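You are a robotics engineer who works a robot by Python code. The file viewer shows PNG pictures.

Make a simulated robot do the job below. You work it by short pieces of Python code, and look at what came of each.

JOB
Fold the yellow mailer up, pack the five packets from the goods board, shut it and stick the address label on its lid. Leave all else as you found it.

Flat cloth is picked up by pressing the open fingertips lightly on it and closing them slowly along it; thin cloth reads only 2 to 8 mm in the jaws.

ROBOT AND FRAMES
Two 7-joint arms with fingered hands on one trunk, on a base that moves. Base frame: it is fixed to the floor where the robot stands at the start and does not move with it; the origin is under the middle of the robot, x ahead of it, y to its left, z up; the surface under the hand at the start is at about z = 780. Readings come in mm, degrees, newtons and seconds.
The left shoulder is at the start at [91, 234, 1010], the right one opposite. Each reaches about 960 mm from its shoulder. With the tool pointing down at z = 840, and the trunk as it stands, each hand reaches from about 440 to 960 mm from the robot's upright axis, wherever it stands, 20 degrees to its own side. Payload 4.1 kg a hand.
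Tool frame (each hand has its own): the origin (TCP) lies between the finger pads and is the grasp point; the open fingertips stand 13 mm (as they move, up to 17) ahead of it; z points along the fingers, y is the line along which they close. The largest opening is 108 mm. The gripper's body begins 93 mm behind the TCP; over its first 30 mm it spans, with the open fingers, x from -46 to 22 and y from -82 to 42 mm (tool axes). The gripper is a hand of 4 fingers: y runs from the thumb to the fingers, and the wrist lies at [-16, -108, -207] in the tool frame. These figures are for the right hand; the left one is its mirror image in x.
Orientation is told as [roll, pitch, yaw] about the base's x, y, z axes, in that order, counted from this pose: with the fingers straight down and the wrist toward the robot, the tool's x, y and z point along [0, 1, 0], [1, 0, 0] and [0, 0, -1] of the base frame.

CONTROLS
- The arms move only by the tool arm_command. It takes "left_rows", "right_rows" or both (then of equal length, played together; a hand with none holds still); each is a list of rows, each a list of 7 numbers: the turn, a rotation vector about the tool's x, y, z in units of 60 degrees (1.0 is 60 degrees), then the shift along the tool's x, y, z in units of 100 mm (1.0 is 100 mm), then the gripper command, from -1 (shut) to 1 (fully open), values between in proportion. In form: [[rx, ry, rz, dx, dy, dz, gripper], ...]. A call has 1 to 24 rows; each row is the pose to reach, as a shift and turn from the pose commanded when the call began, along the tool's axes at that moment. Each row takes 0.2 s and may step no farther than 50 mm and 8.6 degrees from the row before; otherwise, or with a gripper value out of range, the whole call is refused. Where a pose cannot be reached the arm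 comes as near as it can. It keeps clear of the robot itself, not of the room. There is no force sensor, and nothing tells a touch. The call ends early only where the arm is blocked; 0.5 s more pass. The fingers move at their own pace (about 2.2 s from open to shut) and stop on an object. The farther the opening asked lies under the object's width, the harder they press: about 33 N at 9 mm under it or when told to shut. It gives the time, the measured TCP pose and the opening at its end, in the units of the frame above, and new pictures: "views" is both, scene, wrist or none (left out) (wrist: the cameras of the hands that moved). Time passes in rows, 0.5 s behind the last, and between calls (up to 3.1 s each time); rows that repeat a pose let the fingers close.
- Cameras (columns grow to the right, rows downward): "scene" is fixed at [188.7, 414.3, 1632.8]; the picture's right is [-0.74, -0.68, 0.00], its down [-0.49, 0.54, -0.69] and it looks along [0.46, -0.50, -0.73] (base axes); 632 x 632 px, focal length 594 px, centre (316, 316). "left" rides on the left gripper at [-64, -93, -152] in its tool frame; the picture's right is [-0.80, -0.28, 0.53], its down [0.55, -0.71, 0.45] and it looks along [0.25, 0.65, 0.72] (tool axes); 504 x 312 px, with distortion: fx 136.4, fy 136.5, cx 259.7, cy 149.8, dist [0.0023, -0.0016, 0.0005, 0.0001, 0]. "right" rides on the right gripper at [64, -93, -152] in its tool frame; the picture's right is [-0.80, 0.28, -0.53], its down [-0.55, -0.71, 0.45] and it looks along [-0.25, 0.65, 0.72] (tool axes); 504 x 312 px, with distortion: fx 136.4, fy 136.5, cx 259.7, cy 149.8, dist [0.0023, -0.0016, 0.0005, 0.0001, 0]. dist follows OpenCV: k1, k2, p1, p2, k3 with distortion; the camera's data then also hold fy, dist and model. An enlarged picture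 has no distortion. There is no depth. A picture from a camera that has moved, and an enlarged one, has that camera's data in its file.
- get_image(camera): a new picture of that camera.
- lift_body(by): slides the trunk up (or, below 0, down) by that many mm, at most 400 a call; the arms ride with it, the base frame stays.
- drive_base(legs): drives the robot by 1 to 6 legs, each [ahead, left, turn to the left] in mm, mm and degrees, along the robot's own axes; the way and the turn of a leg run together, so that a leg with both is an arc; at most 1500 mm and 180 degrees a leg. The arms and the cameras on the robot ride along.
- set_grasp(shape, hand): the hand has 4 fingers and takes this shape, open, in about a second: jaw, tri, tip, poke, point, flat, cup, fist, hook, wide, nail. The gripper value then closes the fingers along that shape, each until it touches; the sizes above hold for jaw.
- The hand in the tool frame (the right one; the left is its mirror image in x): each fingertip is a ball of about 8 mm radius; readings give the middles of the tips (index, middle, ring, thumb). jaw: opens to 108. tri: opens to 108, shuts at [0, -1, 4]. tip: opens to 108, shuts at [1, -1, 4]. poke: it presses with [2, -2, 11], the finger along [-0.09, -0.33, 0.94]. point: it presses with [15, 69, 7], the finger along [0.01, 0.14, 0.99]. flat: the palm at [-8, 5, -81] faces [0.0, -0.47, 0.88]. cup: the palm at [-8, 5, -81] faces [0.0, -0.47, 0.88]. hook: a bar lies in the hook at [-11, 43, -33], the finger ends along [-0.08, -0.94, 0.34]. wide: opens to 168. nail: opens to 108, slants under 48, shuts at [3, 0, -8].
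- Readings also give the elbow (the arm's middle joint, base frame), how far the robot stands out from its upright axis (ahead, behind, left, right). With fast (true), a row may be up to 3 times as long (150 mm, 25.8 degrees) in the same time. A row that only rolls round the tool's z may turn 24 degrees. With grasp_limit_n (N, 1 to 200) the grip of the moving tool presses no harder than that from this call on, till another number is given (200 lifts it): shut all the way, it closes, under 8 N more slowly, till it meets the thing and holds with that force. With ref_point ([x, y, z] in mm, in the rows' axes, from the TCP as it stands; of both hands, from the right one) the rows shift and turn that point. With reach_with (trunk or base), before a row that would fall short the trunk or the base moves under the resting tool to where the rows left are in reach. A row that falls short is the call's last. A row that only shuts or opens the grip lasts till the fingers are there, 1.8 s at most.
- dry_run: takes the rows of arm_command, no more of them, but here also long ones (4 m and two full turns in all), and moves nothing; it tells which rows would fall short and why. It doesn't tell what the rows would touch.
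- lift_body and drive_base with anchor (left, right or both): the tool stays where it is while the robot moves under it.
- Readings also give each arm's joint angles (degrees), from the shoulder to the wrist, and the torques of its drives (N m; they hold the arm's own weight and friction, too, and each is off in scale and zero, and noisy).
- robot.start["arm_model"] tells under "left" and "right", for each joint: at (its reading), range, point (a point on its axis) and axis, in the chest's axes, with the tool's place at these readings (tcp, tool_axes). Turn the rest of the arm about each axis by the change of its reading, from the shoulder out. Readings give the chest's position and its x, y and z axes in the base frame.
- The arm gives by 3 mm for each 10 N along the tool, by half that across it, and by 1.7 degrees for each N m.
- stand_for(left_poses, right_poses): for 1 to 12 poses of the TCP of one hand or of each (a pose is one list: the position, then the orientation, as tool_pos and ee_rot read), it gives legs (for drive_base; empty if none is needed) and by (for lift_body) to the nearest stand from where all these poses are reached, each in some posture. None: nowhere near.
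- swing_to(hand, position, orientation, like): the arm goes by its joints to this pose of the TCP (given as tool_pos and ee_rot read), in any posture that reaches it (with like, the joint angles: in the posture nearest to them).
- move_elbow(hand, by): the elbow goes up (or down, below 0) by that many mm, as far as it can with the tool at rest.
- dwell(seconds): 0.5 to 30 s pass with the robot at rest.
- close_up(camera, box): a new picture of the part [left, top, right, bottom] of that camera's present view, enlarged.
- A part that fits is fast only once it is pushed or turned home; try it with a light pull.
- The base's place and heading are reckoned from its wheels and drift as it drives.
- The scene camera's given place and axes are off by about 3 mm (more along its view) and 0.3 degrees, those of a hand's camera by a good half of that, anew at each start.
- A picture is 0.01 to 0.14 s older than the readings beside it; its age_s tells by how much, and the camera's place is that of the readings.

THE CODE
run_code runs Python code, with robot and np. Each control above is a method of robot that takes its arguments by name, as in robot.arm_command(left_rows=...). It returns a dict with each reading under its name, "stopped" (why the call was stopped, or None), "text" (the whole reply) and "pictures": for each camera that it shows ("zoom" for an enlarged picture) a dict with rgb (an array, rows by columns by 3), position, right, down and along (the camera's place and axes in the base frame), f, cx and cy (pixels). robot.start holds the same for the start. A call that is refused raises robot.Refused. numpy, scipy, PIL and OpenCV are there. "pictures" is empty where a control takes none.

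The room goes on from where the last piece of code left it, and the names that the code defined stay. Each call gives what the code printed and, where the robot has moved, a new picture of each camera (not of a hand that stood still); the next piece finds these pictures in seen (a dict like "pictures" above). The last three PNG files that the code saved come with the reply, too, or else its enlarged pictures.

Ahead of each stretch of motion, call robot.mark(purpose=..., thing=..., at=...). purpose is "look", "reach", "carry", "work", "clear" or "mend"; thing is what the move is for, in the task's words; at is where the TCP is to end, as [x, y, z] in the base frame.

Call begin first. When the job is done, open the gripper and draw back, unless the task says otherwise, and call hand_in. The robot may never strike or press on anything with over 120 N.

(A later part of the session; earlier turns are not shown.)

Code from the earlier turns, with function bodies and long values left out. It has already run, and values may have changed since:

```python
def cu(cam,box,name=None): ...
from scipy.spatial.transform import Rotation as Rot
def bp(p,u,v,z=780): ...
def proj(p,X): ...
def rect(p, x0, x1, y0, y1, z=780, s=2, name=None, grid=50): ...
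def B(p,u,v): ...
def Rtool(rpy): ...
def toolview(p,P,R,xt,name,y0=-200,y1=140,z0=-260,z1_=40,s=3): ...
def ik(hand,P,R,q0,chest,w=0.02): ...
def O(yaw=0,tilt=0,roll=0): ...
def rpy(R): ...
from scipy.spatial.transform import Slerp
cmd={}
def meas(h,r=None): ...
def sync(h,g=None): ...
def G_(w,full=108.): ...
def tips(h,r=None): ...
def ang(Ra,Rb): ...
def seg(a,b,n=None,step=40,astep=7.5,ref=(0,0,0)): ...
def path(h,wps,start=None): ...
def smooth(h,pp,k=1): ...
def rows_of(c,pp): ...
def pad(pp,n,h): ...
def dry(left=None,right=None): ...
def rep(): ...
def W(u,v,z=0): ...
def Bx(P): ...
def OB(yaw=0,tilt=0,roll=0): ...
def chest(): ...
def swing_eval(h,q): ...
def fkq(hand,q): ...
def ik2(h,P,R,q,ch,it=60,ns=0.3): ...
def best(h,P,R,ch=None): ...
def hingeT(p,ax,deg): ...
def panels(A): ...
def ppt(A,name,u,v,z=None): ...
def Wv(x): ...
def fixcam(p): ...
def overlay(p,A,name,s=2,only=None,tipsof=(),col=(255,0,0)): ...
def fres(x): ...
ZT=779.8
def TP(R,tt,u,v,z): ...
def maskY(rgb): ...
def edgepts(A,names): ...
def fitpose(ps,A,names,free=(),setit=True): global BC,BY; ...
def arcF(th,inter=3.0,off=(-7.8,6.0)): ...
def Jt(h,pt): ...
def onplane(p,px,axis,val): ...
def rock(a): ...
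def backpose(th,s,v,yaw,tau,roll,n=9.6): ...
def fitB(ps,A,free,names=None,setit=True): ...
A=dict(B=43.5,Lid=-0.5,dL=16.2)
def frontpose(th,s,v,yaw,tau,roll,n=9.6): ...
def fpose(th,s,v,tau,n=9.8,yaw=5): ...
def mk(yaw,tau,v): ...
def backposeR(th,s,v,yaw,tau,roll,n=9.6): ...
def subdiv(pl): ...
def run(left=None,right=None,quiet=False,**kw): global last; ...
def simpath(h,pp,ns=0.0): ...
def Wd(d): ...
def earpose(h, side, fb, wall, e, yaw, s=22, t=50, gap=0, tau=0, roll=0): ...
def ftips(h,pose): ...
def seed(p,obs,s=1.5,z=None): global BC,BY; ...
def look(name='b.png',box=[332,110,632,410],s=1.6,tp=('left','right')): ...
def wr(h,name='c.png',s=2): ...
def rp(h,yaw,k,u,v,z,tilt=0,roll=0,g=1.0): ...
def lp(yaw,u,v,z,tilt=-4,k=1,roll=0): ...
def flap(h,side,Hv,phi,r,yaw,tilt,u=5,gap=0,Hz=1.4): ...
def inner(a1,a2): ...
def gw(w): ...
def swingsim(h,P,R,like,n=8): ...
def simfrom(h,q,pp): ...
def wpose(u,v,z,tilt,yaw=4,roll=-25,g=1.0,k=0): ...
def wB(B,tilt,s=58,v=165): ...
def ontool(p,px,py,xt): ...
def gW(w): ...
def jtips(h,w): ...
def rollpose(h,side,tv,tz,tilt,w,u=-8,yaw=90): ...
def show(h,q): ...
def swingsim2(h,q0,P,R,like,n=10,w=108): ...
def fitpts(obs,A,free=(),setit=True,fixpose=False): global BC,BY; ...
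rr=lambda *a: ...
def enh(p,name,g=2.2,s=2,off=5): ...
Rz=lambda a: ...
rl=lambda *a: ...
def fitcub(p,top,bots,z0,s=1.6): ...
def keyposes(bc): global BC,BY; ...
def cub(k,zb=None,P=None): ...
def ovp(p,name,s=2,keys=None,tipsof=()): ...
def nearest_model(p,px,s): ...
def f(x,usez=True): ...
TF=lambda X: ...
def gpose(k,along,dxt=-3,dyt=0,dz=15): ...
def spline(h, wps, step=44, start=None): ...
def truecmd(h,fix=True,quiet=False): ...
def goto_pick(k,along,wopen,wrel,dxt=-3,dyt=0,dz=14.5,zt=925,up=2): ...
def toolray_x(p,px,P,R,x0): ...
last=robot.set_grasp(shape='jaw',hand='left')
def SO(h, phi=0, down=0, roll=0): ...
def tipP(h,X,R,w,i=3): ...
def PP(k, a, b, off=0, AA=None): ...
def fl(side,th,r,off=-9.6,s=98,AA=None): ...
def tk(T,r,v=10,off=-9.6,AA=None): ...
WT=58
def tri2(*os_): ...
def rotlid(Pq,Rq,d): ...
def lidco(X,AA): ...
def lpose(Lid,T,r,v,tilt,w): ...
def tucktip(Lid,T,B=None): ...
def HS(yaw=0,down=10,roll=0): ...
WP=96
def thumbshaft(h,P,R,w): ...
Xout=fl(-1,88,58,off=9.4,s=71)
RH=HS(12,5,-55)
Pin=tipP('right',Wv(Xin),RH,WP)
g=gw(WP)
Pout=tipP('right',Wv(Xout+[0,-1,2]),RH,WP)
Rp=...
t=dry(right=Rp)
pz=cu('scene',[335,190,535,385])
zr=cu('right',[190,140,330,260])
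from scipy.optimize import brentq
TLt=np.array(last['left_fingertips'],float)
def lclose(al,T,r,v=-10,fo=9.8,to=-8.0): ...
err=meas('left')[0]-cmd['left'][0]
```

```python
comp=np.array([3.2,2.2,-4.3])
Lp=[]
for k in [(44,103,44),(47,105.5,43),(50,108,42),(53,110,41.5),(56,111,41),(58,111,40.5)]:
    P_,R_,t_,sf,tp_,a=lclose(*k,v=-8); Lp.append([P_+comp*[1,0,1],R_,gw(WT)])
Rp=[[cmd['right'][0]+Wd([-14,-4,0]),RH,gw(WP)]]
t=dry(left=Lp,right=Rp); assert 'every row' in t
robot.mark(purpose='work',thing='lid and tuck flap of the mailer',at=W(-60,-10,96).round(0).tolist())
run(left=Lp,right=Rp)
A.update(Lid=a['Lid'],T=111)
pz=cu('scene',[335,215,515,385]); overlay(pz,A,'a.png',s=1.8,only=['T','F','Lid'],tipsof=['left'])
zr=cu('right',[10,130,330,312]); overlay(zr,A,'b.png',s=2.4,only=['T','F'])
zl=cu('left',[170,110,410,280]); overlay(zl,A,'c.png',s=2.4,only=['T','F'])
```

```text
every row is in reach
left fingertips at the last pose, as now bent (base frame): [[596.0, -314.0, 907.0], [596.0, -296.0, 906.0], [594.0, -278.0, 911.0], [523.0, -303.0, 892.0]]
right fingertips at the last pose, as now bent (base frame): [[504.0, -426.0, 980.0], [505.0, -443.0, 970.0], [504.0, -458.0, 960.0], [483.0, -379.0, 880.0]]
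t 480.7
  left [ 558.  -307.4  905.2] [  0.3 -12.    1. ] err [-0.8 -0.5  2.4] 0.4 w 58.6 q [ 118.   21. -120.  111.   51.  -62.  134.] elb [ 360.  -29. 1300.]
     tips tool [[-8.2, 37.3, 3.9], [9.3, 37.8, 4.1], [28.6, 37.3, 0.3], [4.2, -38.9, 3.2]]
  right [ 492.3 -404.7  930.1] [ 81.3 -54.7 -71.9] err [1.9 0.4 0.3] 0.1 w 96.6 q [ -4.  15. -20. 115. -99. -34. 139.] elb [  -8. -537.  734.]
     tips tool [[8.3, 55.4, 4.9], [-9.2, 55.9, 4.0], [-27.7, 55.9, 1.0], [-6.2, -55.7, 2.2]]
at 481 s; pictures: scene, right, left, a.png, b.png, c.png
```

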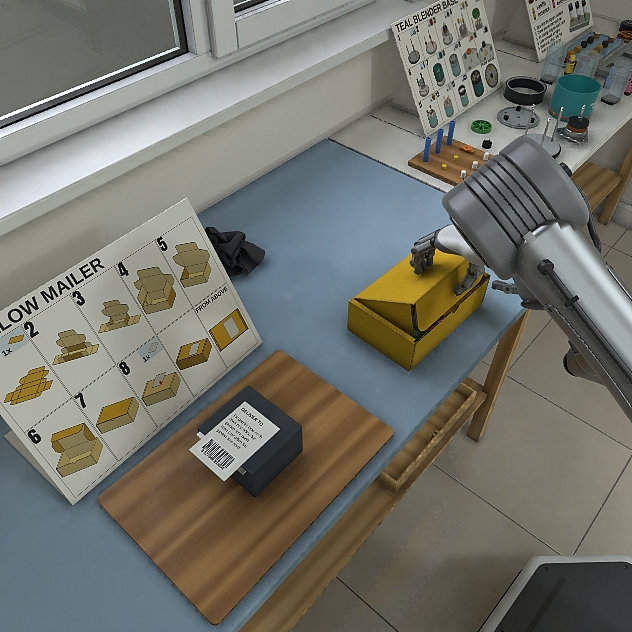

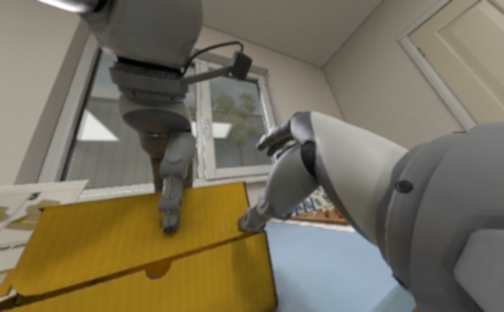

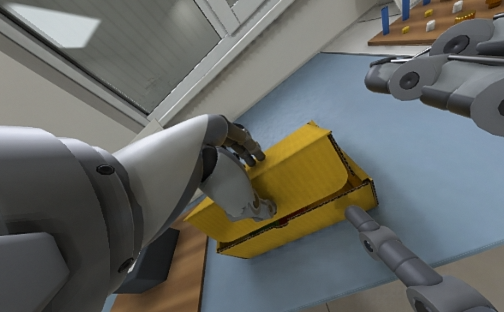

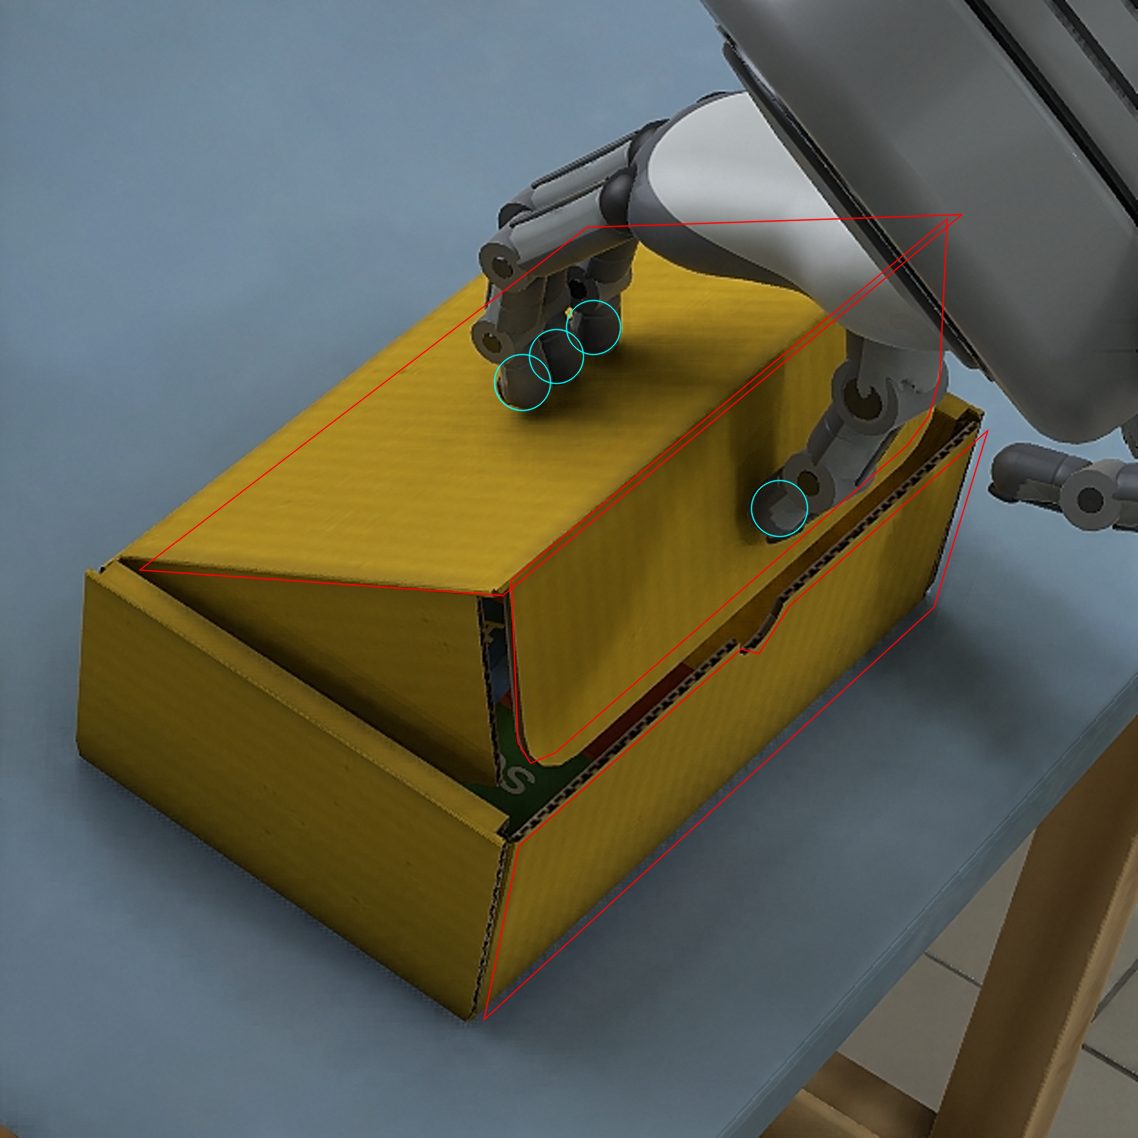

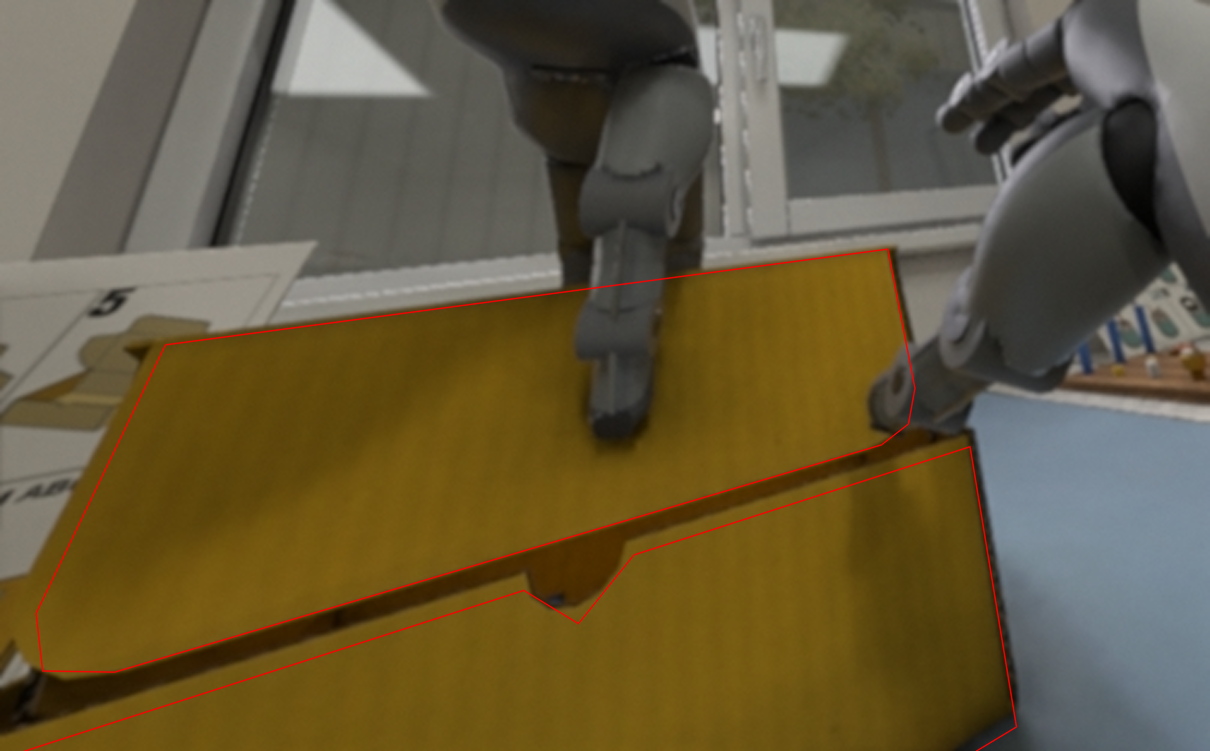

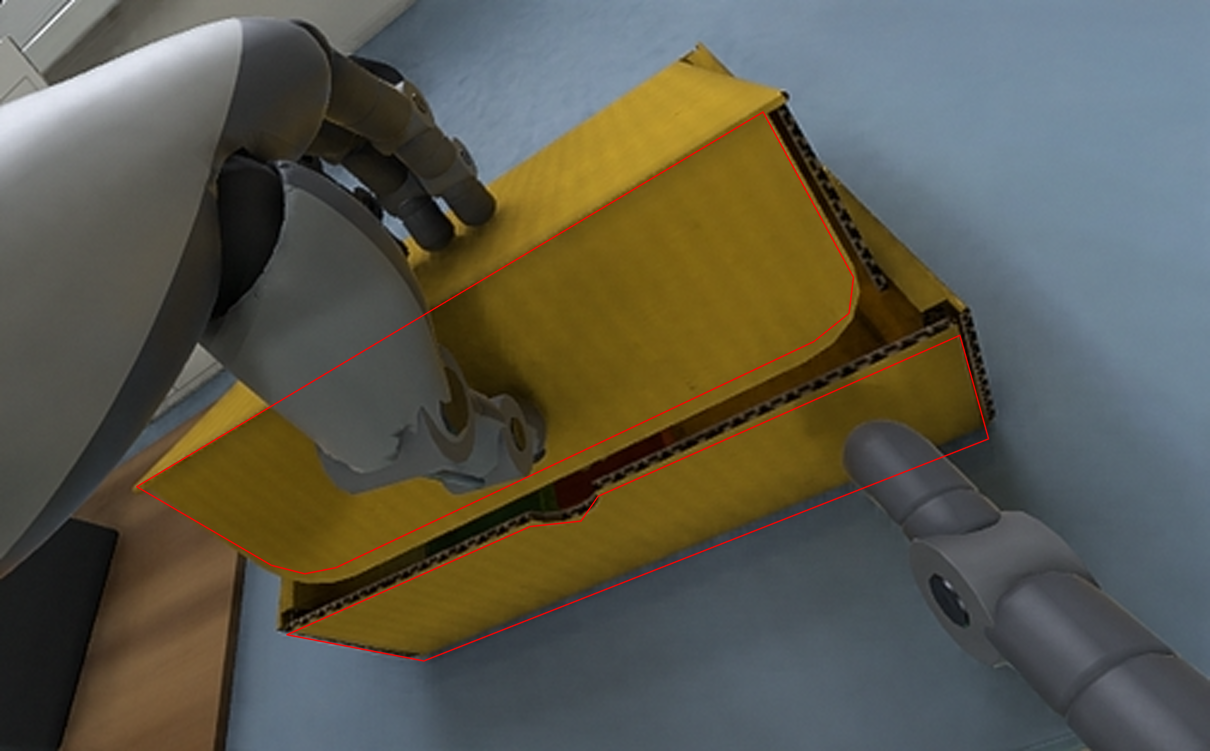

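```python
obs=[(pz,'F',(-152,115),(510,838),1.8),(pz,'F',(-152,-115),(977,422),1.8),(pz,'B',(152,115),(103,571),1.8),(pz,'Lid',(296,107.4),(500,594),1.8),
(pz,'dL',(265.3,175.2),(499,787),1.8),(pz,'oL',(-75,117.3,0),(468,1021),1.8),(pz,'oL',(75,117.3,0),(77,750),1.8),
(pz,'T',(368,86),(566,764),1.8),(zl,'Lid',(296,107.4),(134,488),2.4),(zl,'Lid',(296,-107.4),(786,95),2.4),(zl,'T',(368,86),(332,581),2.4),(zl,'T',(368,-86),(825,347),2.4),(zl,'F',(-152,115),(283,627),2.4),(zl,'F',(-152,-115),(957,315),2.4),(zl,'dR',(265.3,-175.2),(886,289),2.4)]
fitpts(obs,A,['dL','dR','T','B','Lid','F'])
print(PP('T',368,0,-1.4),PP('F',-152,0,1.4),PP('Lid',296.5,0))
X=Bx(tips('left')); Ti=np.linalg.inv(panels(A)['T'][0]); print('thumb on tuck',(Ti@np.r_[X[3],1])[:3]-[296.5,0,1.4]); print(lidco(tips('left')[:3],A).round(1))
# gap seen from the left camera, measured in one plane
for a_,b_ in [((600,453),(607,480)),((400,546),(407,568)),((760,378),(770,401))]:
    print(Bx(bp(zl,a_[0]/2.4,a_[1]/2.4,ZT+85)).round(1),Bx(bp(zl,b_[0]/2.4,b_[1]/2.4,ZT+80)).round(1))
```

```text
pose [ 592.  -297.    -0.5] {'dL': 94.0, 'dR': 87.8, 'T': 105.2, 'B': 93.6, 'Lid': 55.8, 'F': 89.3}
[[0.8, 0.5], [-0.1, 0.1], [1.4, 1.0], [-1.9, -0.5], [-0.1, -0.1], [0.2, -0.4], [0.2, -0.0], [0.4, -0.5], [0.2, 0.3], [-0.5, -0.0], [2.5, -0.2], [-0.5, 1.0], [2.0, -0.5], [-1.9, 1.3], [-0.0, -0.1]]
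[-73.4   0.   83.5] [-74.8   0.   78.1] [-53.    0.  152.1]
thumb on tuck [41.4 -7.4 -7.6]
[[ 83.2 -17.9   9.3]
 [ 83.1  -0.4   9.3]
 [ 86.5  18.9  11.6]]
[-72.  -18.5  85. ] [-77.4 -16.3  80. ]
[-71.2  57.5  85. ] [-76.2  59.1  80. ]
[-72.3 -68.6  85. ] [-76.5 -67.5  80. ]
at 481 s; pictures: none, as the robot has not moved
```

```python
P,R,_=cmd['left']
run(left=[[P,R,gw(51)]],grasp_limit_n=12)
pz=cu('scene',[335,215,515,385]); overlay(pz,A,'a.png',s=1.8,only=['T','F','Lid'],tipsof=['left'])
zl=cu('left',[170,110,410,280]); overlay(zl,A,'c.png',s=2.4,only=['T','F'])
```

```text
t 481.4
  left [ 558.3 -307.7  905.2] [  0.1 -12.2   1.1] err [-0.5 -0.8  2.4] 0.4 w 57.2 q [ 118.   21. -120.  111.   51.  -62.  134.] elb [ 359.  -25. 1298.]
     tips tool [[-7.7, 34.8, 3.8], [10.2, 38.0, 3.4], [28.1, 32.0, -0.1], [3.6, -37.0, 3.5]]
  right [ 492.3 -404.7  930. ] [ 81.3 -54.7 -71.9] err [1.9 0.4 0.2] 0.1 w 96.6 q [ -4.  15. -20. 115. -99. -34. 139.] elb [  -8. -537.  734.]
     tips tool [[8.3, 55.4, 4.9], [-9.2, 55.9, 4.0], [-27.7, 55.9, 1.0], [-6.2, -55.7, 2.2]]
at 481 s; pictures: scene, a.png, c.png
```

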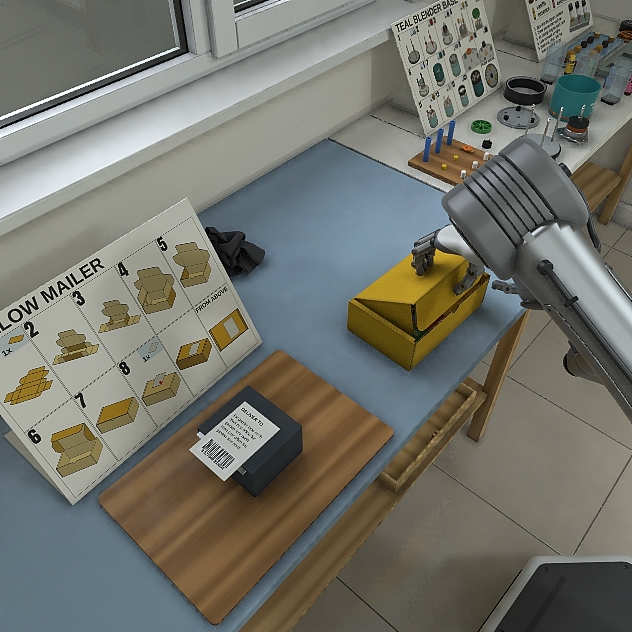

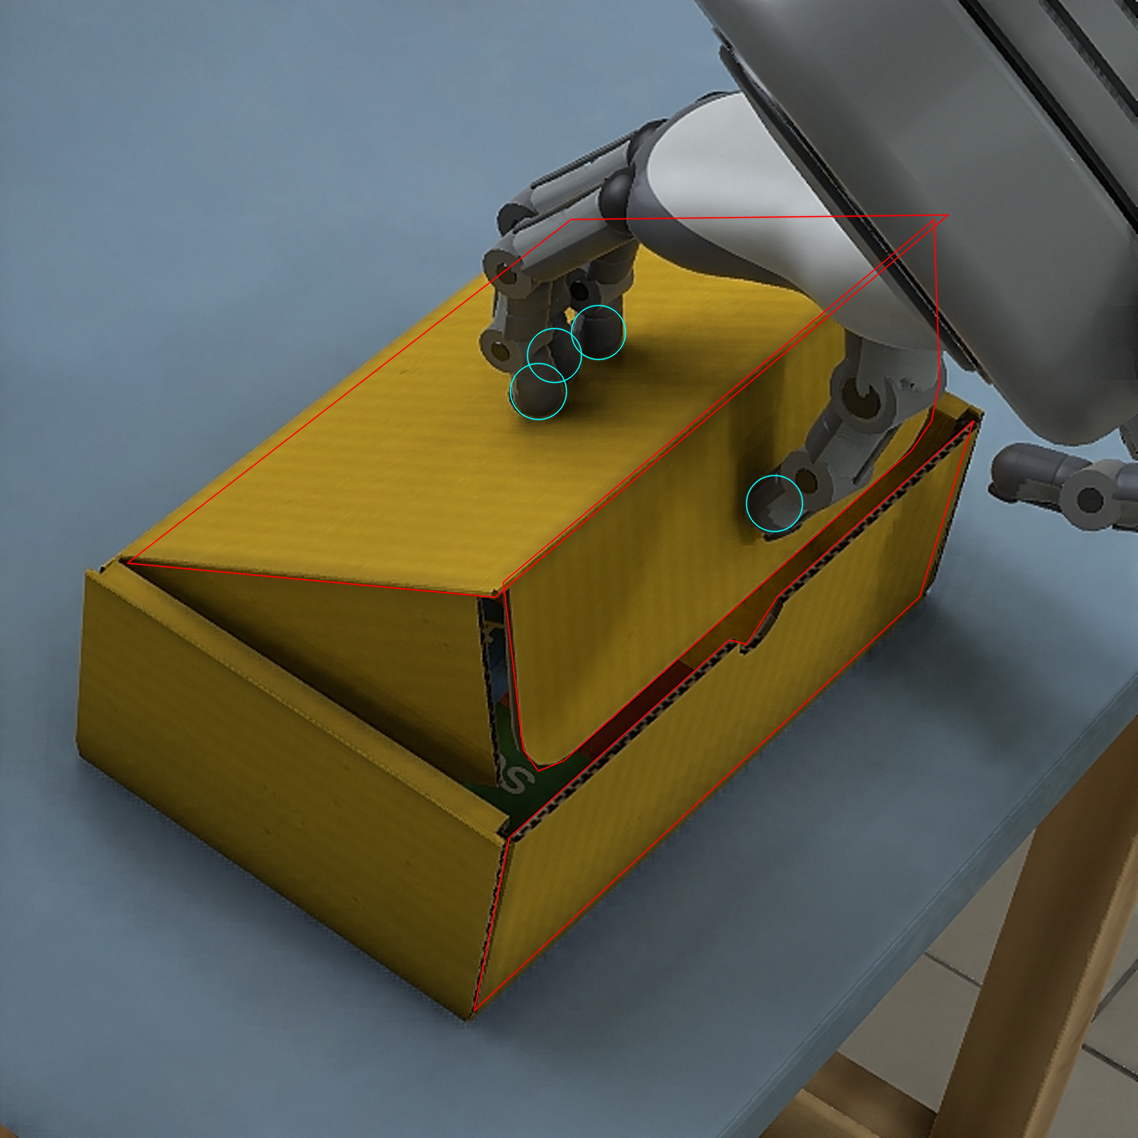

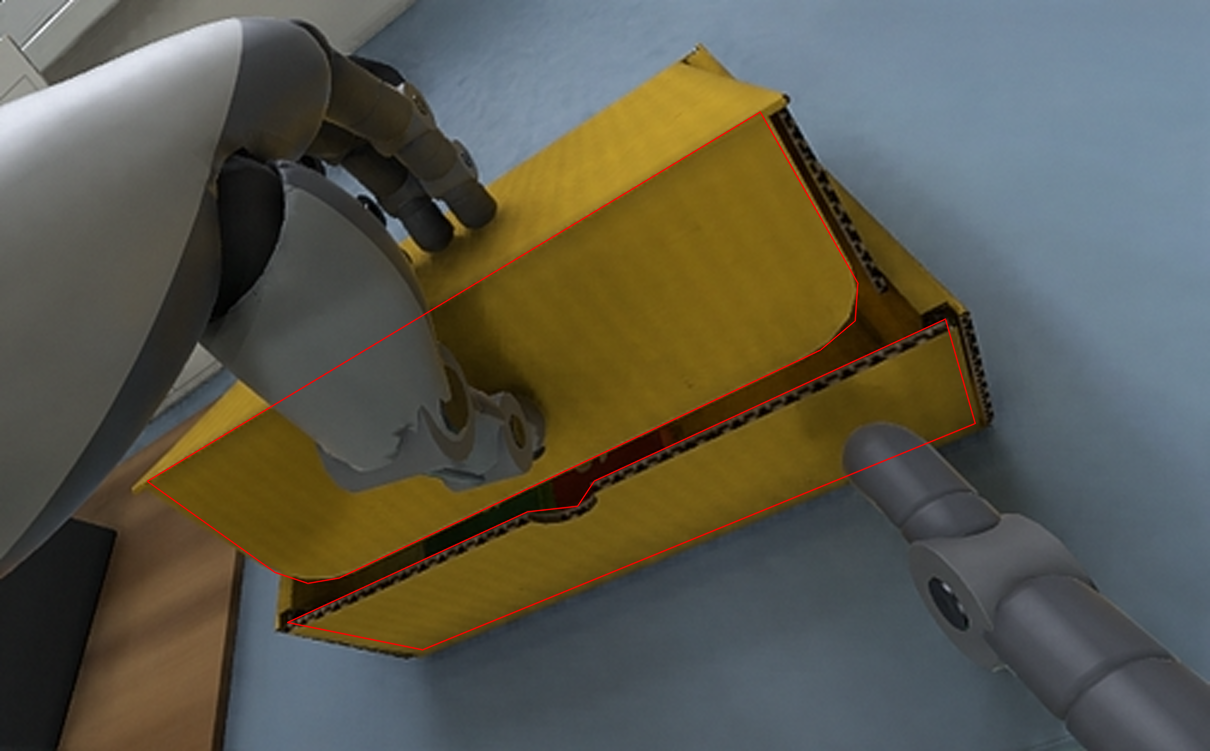

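```python
P0,R0_,g=cmd['left']
Lp=[]
for d,du in ((0.6,0.5),(1.5,1),(2.8,1.2),(4.3,1.2),(6,1),(7.5,0.5)):
    Pq,Rq=rotlid(P0,R0_,d); Lp.append([Pq+Wd([du,0,0]),Rq,g])
print(Bx(Lp[-1][0]+Lp[-1][1]@np.array(last['left_fingertips'][3])))
run(left=Lp)
A.update(Lid=A['Lid']+7.5,T=106)
pz=cu('scene',[335,215,515,385]); overlay(pz,A,'a.png',s=1.8,only=['T','F','Lid'],tipsof=['left'])
zl=cu('left',[170,110,410,280]); overlay(zl,A,'c.png',s=2.4,only=['zz'])
```

```text
[-71.3  -7.5  93.5]
t 482.9
  left [ 552.3 -306.7  891.8] [ -0.4 -19.4   1.3] err [-2.1  0.2  2.9] 0.2 w 56.4 q [ 117.   19. -122.  113.   42.  -70.  143.] elb [ 363.  -40. 1284.]
     tips tool [[-7.7, 34.8, 3.8], [10.2, 38.0, 3.4], [28.1, 32.0, -0.1], [3.6, -37.0, 3.5]]
  right [ 492.5 -404.8  929.9] [ 81.2 -54.7 -71.8] err [2.1 0.3 0.1] 0.1 w 96.6 q [ -4.  15. -20. 115. -98. -34. 138.] elb [  -9. -534.  736.]
     tips tool [[8.3, 55.4, 4.9], [-9.2, 55.9, 4.0], [-27.7, 55.9, 1.0], [-6.2, -55.7, 2.2]]
at 483 s; pictures: scene, left, a.png, c.png
```

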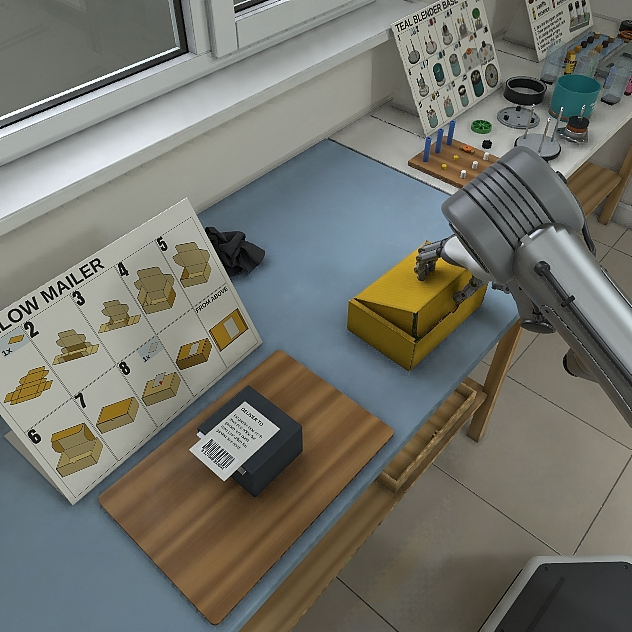

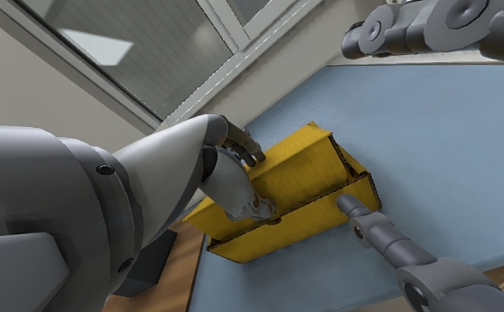

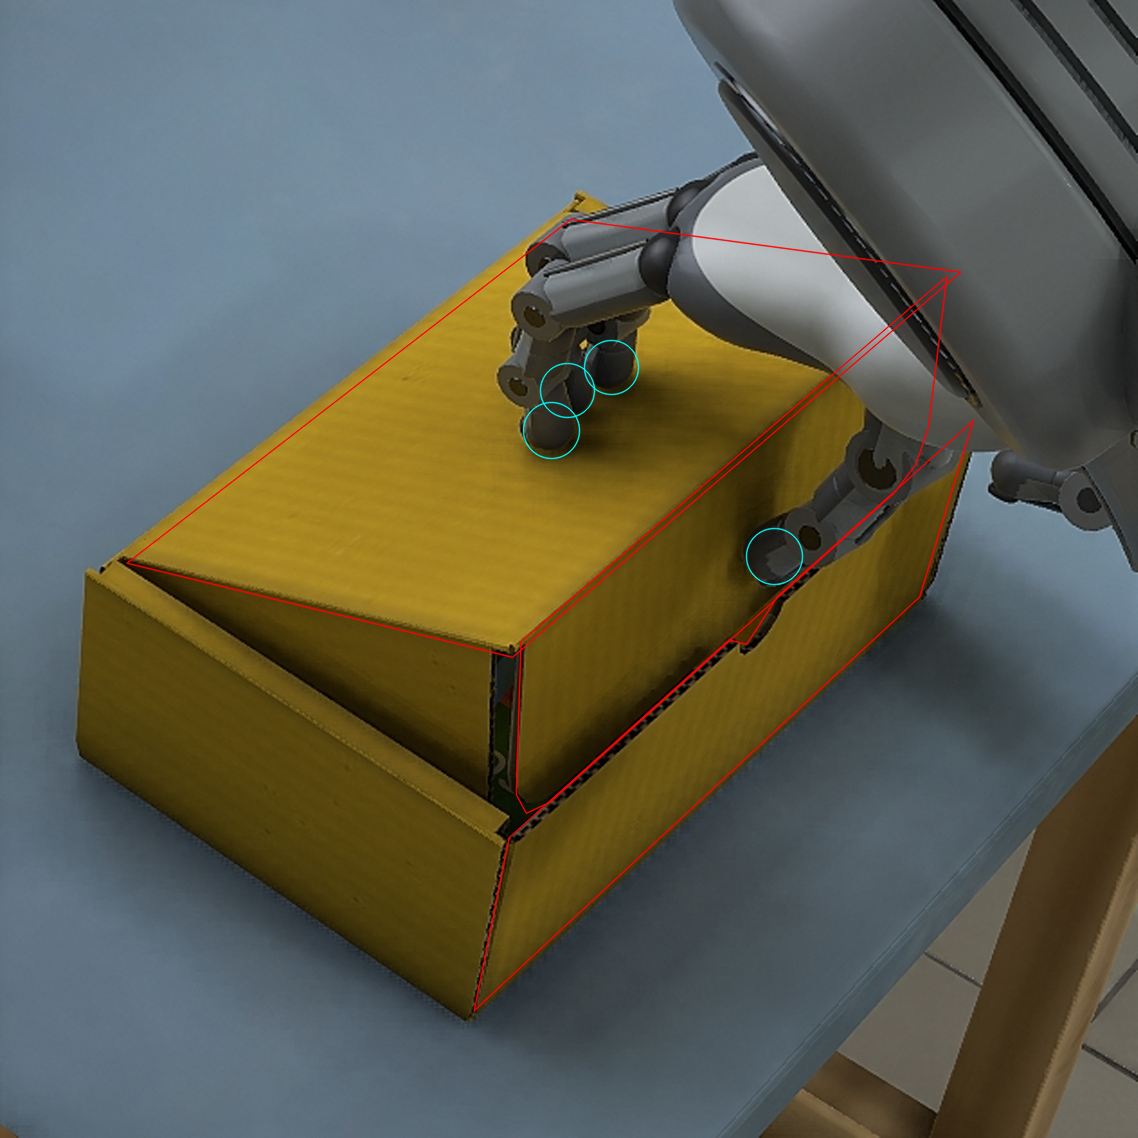

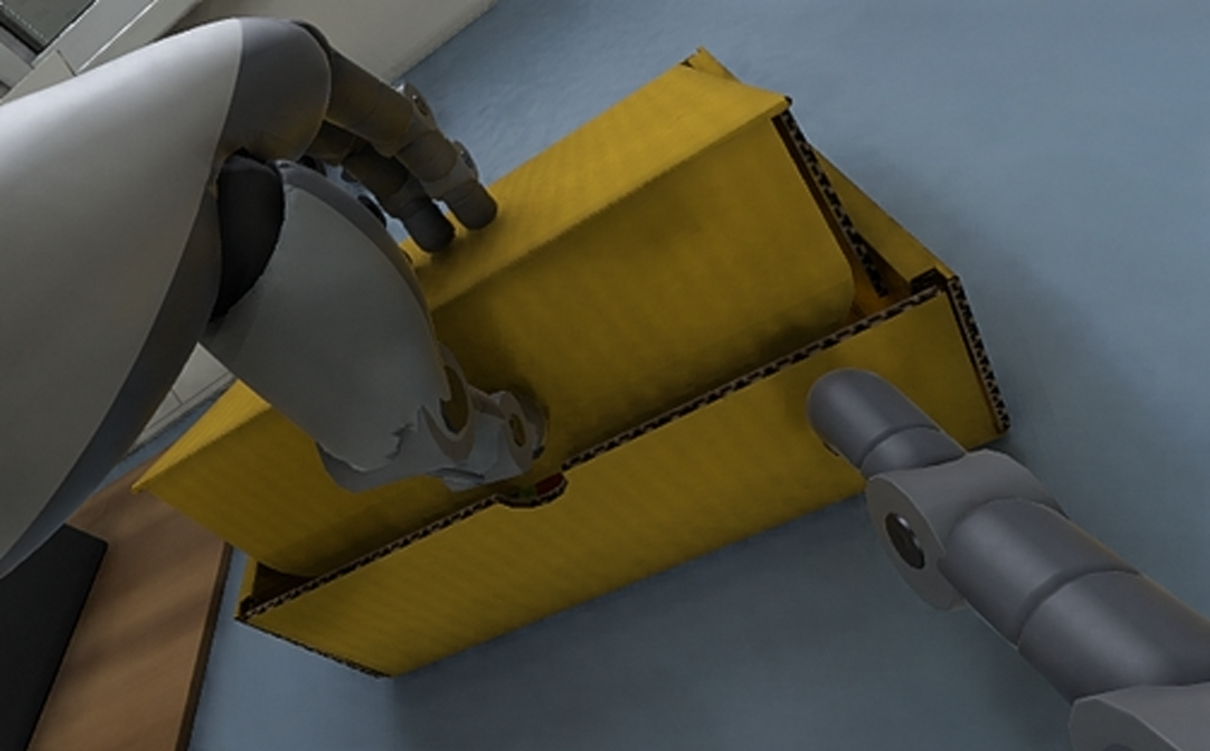

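```python
TLt=np.array(last['left_fingertips'],float); fm=TLt[:2].mean(0)
print(lidco(tips('left')[:3],A).round(1), A['Lid']+A['B']-90)
def lpress(al,s,tilt,off=9.3,v=-9):
    a=dict(A); a['Lid']=al+90-A['B']; R_=OB(1.5,tilt)
    return Wv(PP('Lid',153+s,v,-off,a))-R_@fm,R_
Lp=[]
for al,s_,tl,dz_ in [(66.8,83,13,-3),(67.3,83,6,-3),(68.5,85,0,-3),(71,89,-3,-3),(75,95,-4,-3),(80,100,-3,-3),(85,103,-1,-3),(88.5,103,0,-3),(90.5,103,0,-3.5)]:
    P_,R_=lpress(al,s_,tl); P_=P_+Wd([1,0,dz_]); Lp.append([P_,R_,gw(56)]); 
    a=dict(A); a['Lid']=al+90-A['B']; print(al,Bx(P_).round(1),'thumb',Bx(P_+R_@TLt[3]).round(0),'crease',PP('Lid',296.5,0,0,a).round(0))
print(Bx(cmd['left'][0]))
RP=OB(40,15); S_=Slerp([0,1],Rot.from_matrix([RH,RP]))
Rp=spline('right',[(W(-100,-185,160),S_(0.25).as_matrix(),gw(85),30),(W(-20,-215,170),RP,gw(20))])
for a_ in Rp[::2]: print(Bx(a_[0]+jtips('right',(a_[2]+1)*54)@a_[1].T)[[0,2,3]].round(0).tolist(),Bx(a_[0]+a_[1]@[64,-93,-152]).round(0))
t=dry(left=Lp,right=Rp); print(simpath('right',Rp)[::3])
```

```text
[[ 85.8 -16.7   8. ]
 [ 84.1   1.3  10.2]
 [ 91.3  19.    8.4]] 66.86875321225727
66.8 [-37.4 -11.2 112.5] thumb [-73.  -9. 101.] crease [-61.   0. 135.]
67.3 [-38.1 -11.2 116.3] thumb [-75.  -9. 109.] crease [-62.   0. 134.]
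68.5 [-40.6 -11.2 119.4] thumb [-78.  -9. 116.] crease [-63.   0. 132.]
71 [-45.8 -11.2 119.2] thumb [-83.  -9. 118.] crease [-65.   0. 126.]
75 [-53.9 -11.2 115.7] thumb [-91.  -9. 115.] crease [-68.   0. 116.]
80 [-61.5 -11.2 108. ] thumb [-99.  -9. 106.] crease [-71.   0. 104.]
85 [-66.6 -11.2  98.4] thumb [-104.   -9.   96.] crease [-72.   0.  91.]
88.5 [-67.6 -11.2  91.5] thumb [-105.   -9.   88.] crease [-73.   0.  83.]
90.5 [-68.  -11.2  87.4] thumb [-105.   -9.   84.] crease [-73.   0.  78.]
[-37.4 -10.2 109.1]
[[-83.0, -150.0, 202.0], [-82.0, -183.0, 184.0], [-112.0, -114.0, 105.0]] [-280.  -76.  135.]
[[-68.0, -185.0, 204.0], [-65.0, -220.0, 192.0], [-112.0, -171.0, 114.0]] [-279. -149.  160.]
[[-55.0, -184.0, 197.0], [-48.0, -220.0, 189.0], [-104.0, -192.0, 125.0]] [-268. -185.  187.]
[[-41.0, -183.0, 188.0], [-29.0, -218.0, 185.0], [-87.0, -206.0, 137.0]] [-246. -211.  217.]
[[-28.0, -186.0, 179.0], [-12.0, -219.0, 180.0], [-66.0, -216.0, 149.0]] [-216. -232.  248.]
[[-17.0, -192.0, 173.0], [4.0, -223.0, 176.0], [-44.0, -224.0, 159.0]] [-180. -245.  278.]
[[-12.0, -197.0, 171.0], [11.0, -226.0, 175.0], [-32.0, -226.0, 163.0]] [-160. -249.  293.]
every row is in reach
left fingertips at the last pose, as now bent (base frame): [[559.0, -315.0, 863.0], [561.0, -297.0, 863.0], [555.0, -279.0, 867.0], [487.0, -304.0, 864.0]]
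right fingertips at the last pose, as now bent (base frame): [[606.0, -470.0, 960.0], [619.0, -484.0, 961.0], [630.0, -498.0, 964.0], [533.0, -551.0, 934.0]]
[[  -6.   19.  -15.  119.  -86.  -25.  128.    0.  -16. -562.  739.]
 [  -2.   49.  -18.  125.  -45.  -26.  106.    0.   12. -728.  845.]
 [  11.   76.  -31.  124.  -23.  -20.  103.    0.   66. -811. 1008.]
 [  59.   92.  -79.  119.    6.   -7.   87.    0.  128. -806. 1163.]
 [ 111.   84. -137.  112.   24.    5.   76.    0.  182. -753. 1274.]]
at 483 s; pictures: scene
```

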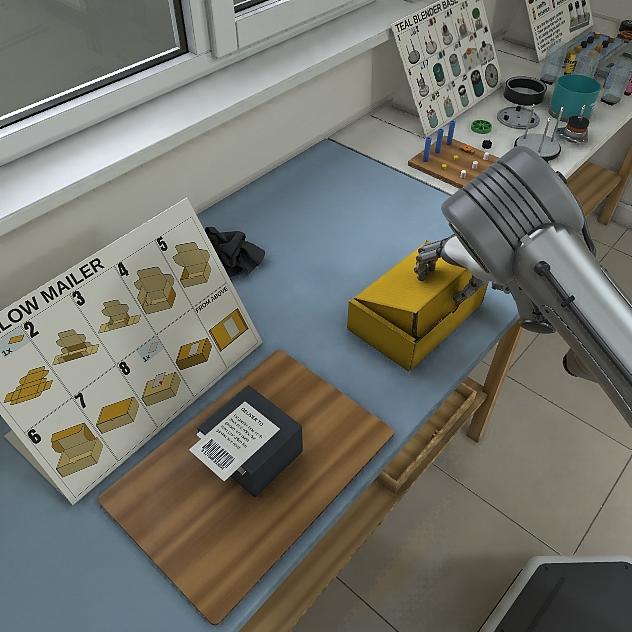

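```python
run(left=Lp,right=Rp)
A.update(Lid=90-A['B']+90,T=91)
pz=cu('scene',[335,215,515,385]); overlay(pz,A,'a.png',s=1.8,only=['T','F','Lid'],tipsof=['left'])
zr=cu('right',[90,40,290,210]); overlay(zr,A,'b.png',s=2.4,only=['zz'])
zl=cu('left',[170,80,420,280]); overlay(zl,A,'c.png',s=2.4,only=['zz'])
```

```text
t 486.7
  left [ 523.7 -306.7  870.5] [-0.1 -0.3  1. ] err [-0.2  1.   3.3] 0.3 w 56.0 q [ 117.   22. -118.  111.   61.  -56.  129.] elb [ 359.  -27. 1292.]
     tips tool [[-9.4, 36.0, 3.0], [8.8, 35.5, 4.3], [28.1, 35.8, 0.2], [2.6, -35.7, 3.2]]
  right [ 570.5 -510.8  950.9] [  0.  -15.2  39.5] err [0.2 1.1 1.1] 0.2 w 19.2 q [ 113.   83. -137.  115.   39.    2.   62.] elb [ 180. -750. 1281.]
     tips tool [[7.8, 16.6, 5.0], [-10.3, 18.0, 4.3], [-26.5, 17.8, 0.2], [-0.8, -19.0, 2.7]]
at 487 s; pictures: scene, right, left, a.png, b.png, c.png
```

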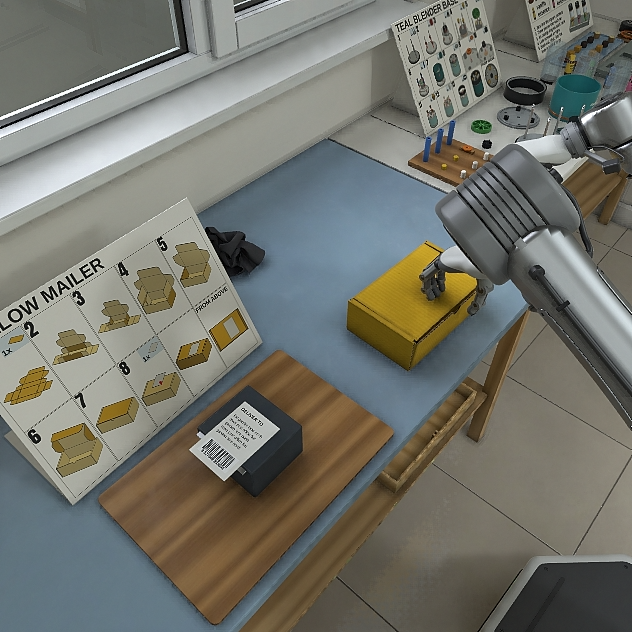

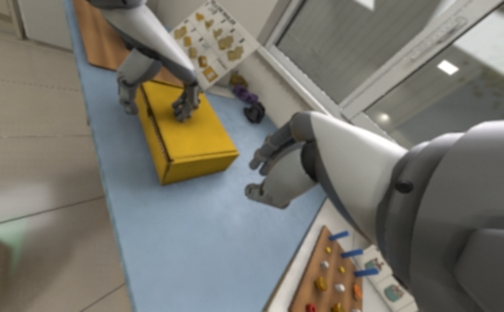

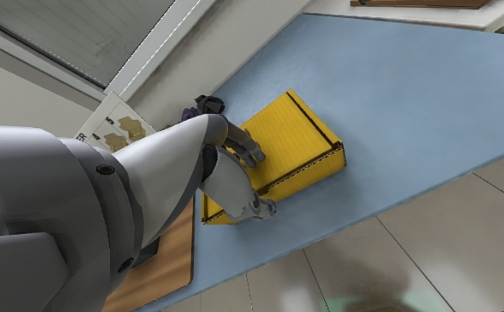

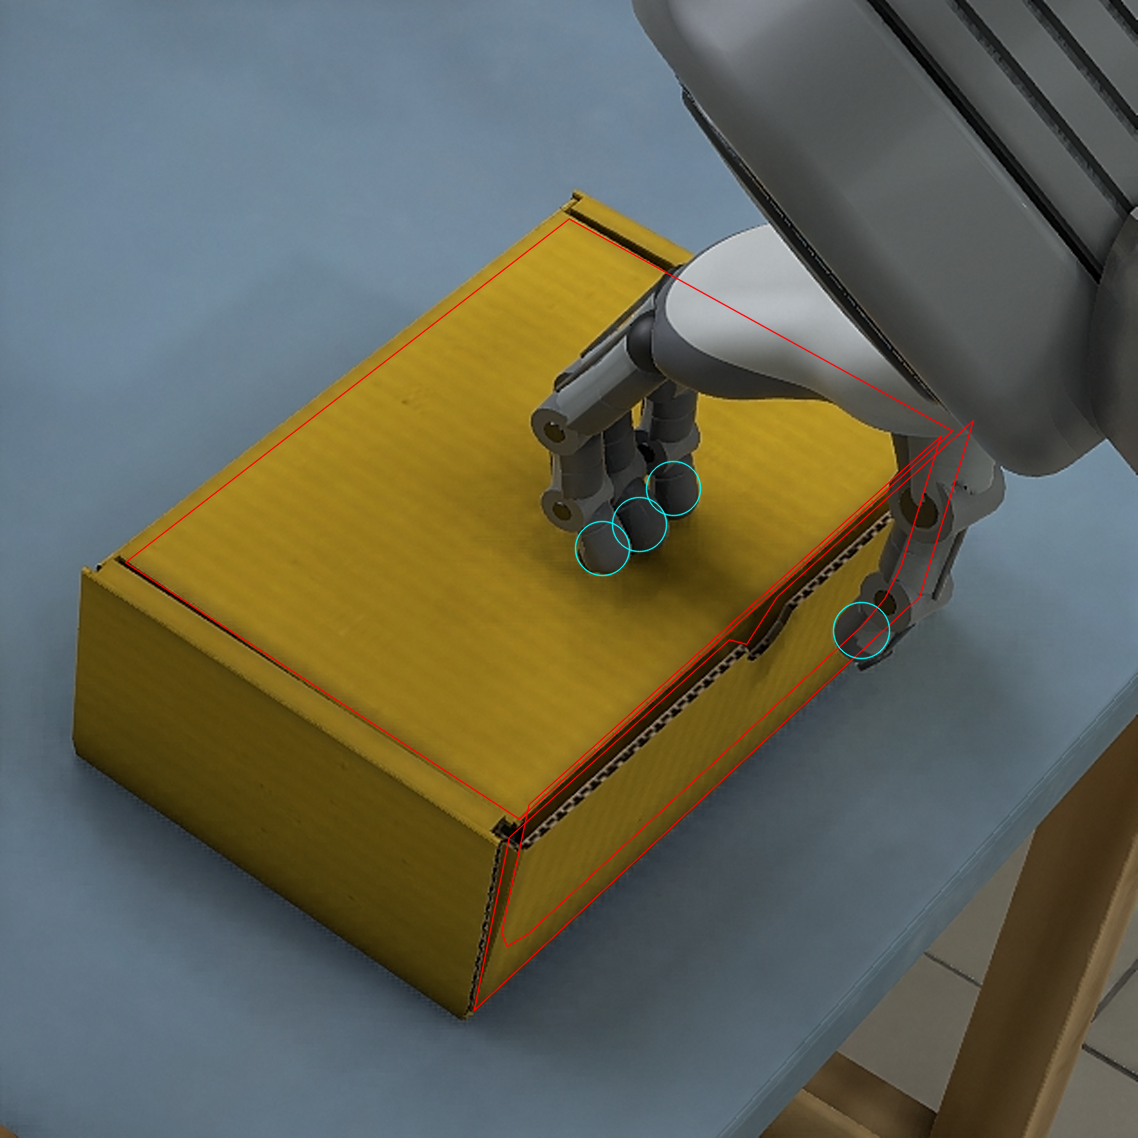

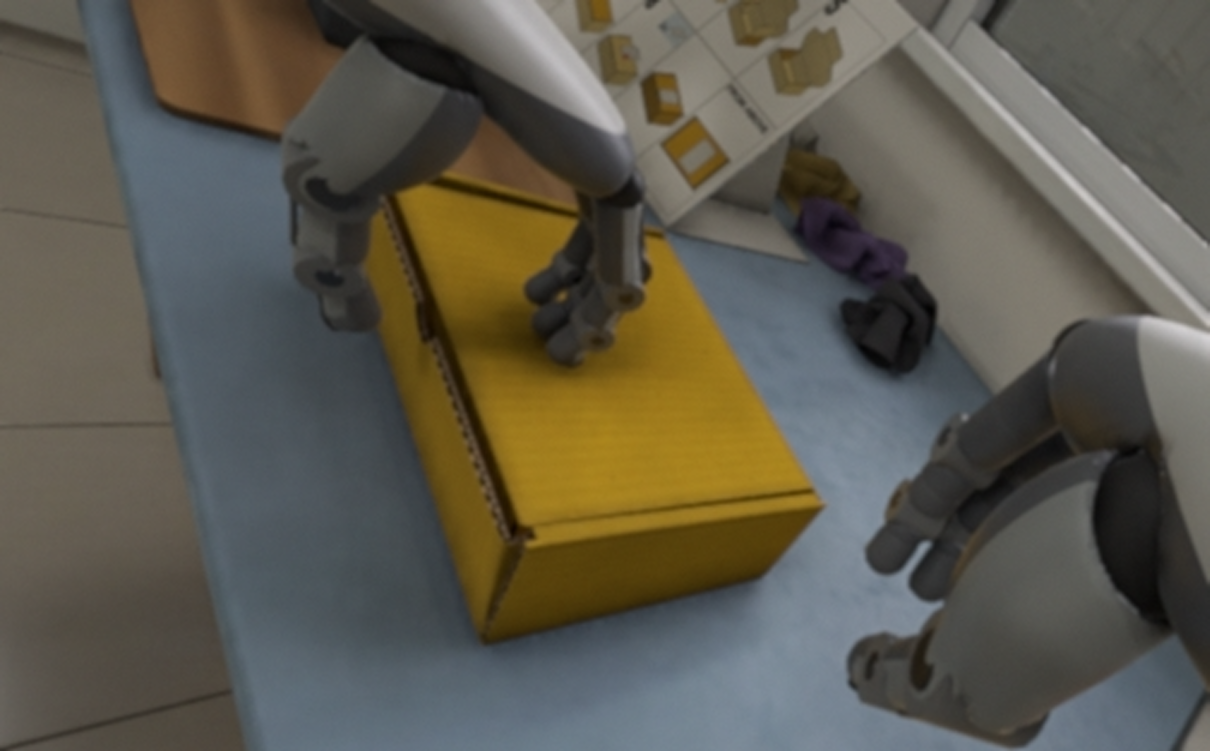

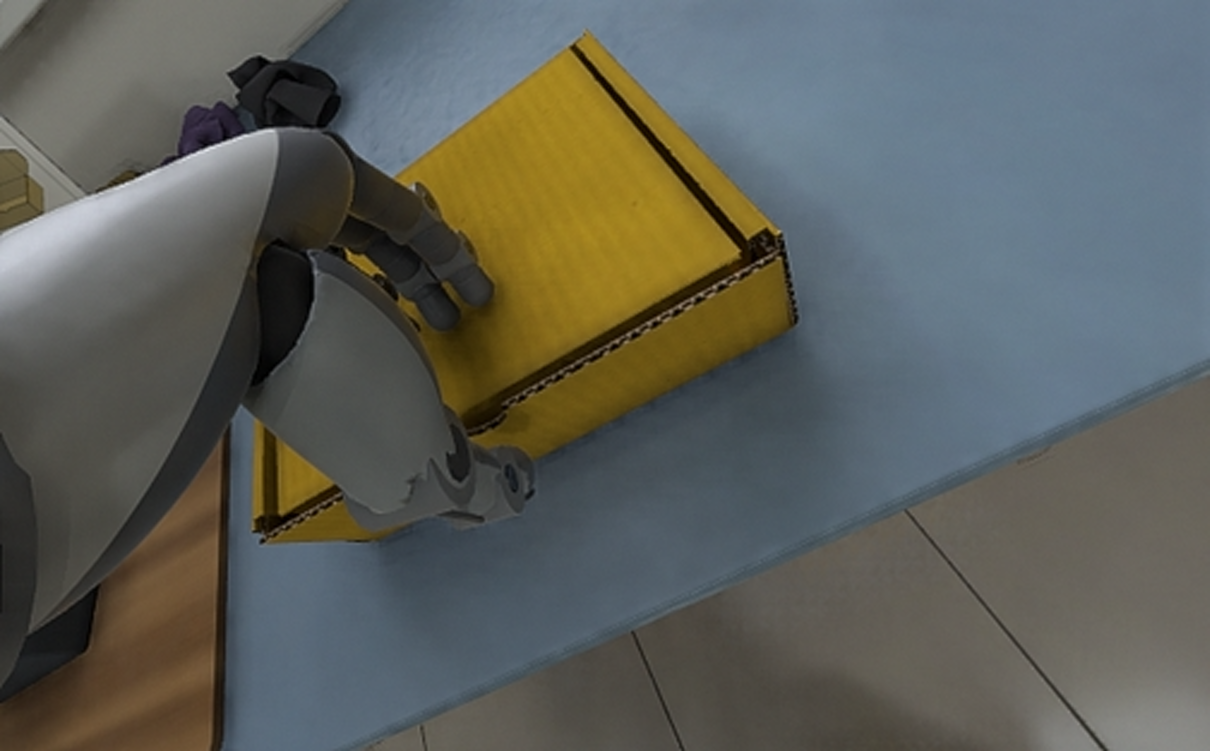

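```python
obs=[(pz,'F',(-152,115),(520,849),1.8),(pz,'oL',(-75,117.3,0),(465,1020),1.8),(pz,'oL',(75,117.3,0),(73,748),1.8),(pz,'oL',(-75,196,0),(497,844),1.8),(pz,'oL',(75,196,0),(82,571),1.8),(pz,'B',(152,115),(99,568),1.8),(pz,'B',(152,-115),(574,197),1.8),
(pz,'Lid',(296.5,107.4),(516,822),1.8),(zl,'F',(-152,115),(262,542),2.4),(zl,'F',(-152,-115),(781,252),2.4),(zl,'Lid',(296.5,-107.4),(744,256),2.4),(zl,'oR',(-75,-117.3,0),(798,322),2.4),(zl,'oR',(75,-196,0),(588,32),2.4),(zl,'oR',(-75,-196,0),(782,234),2.4)]
fitpts(obs,A,['B','Lid','F'])
print(PP('Lid',296.5,0),PP('F',-152,0),PP('Lid',153,0))
z1=cu('scene',[395,315,445,375]); enh(z1,'a.png',1.6,1.5)
z2=cu('left',[310,115,360,175]); enh(z2,'b.png',1.5,2.4)
```

```text
pose [ 592.4 -297.1   -0.5] {'B': 92.0, 'Lid': 90.2, 'F': 86.1}
[[1.1, -0.4], [0.6, -0.5], [1.1, 0.1], [0.8, -1.4], [1.4, -1.3], [0.6, 0.3], [1.1, 1.8], [-1.6, 0.5], [0.6, -0.7], [-0.8, 1.2], [-1.7, -0.9], [-0.5, 1.1], [-1.6, -1.2], [-1.4, -0.1]]
[-70.9   0.   73.5] [-80.6   0.   77.9] [72.5  0.  79.1]
at 487 s; pictures: a.png, b.png
```

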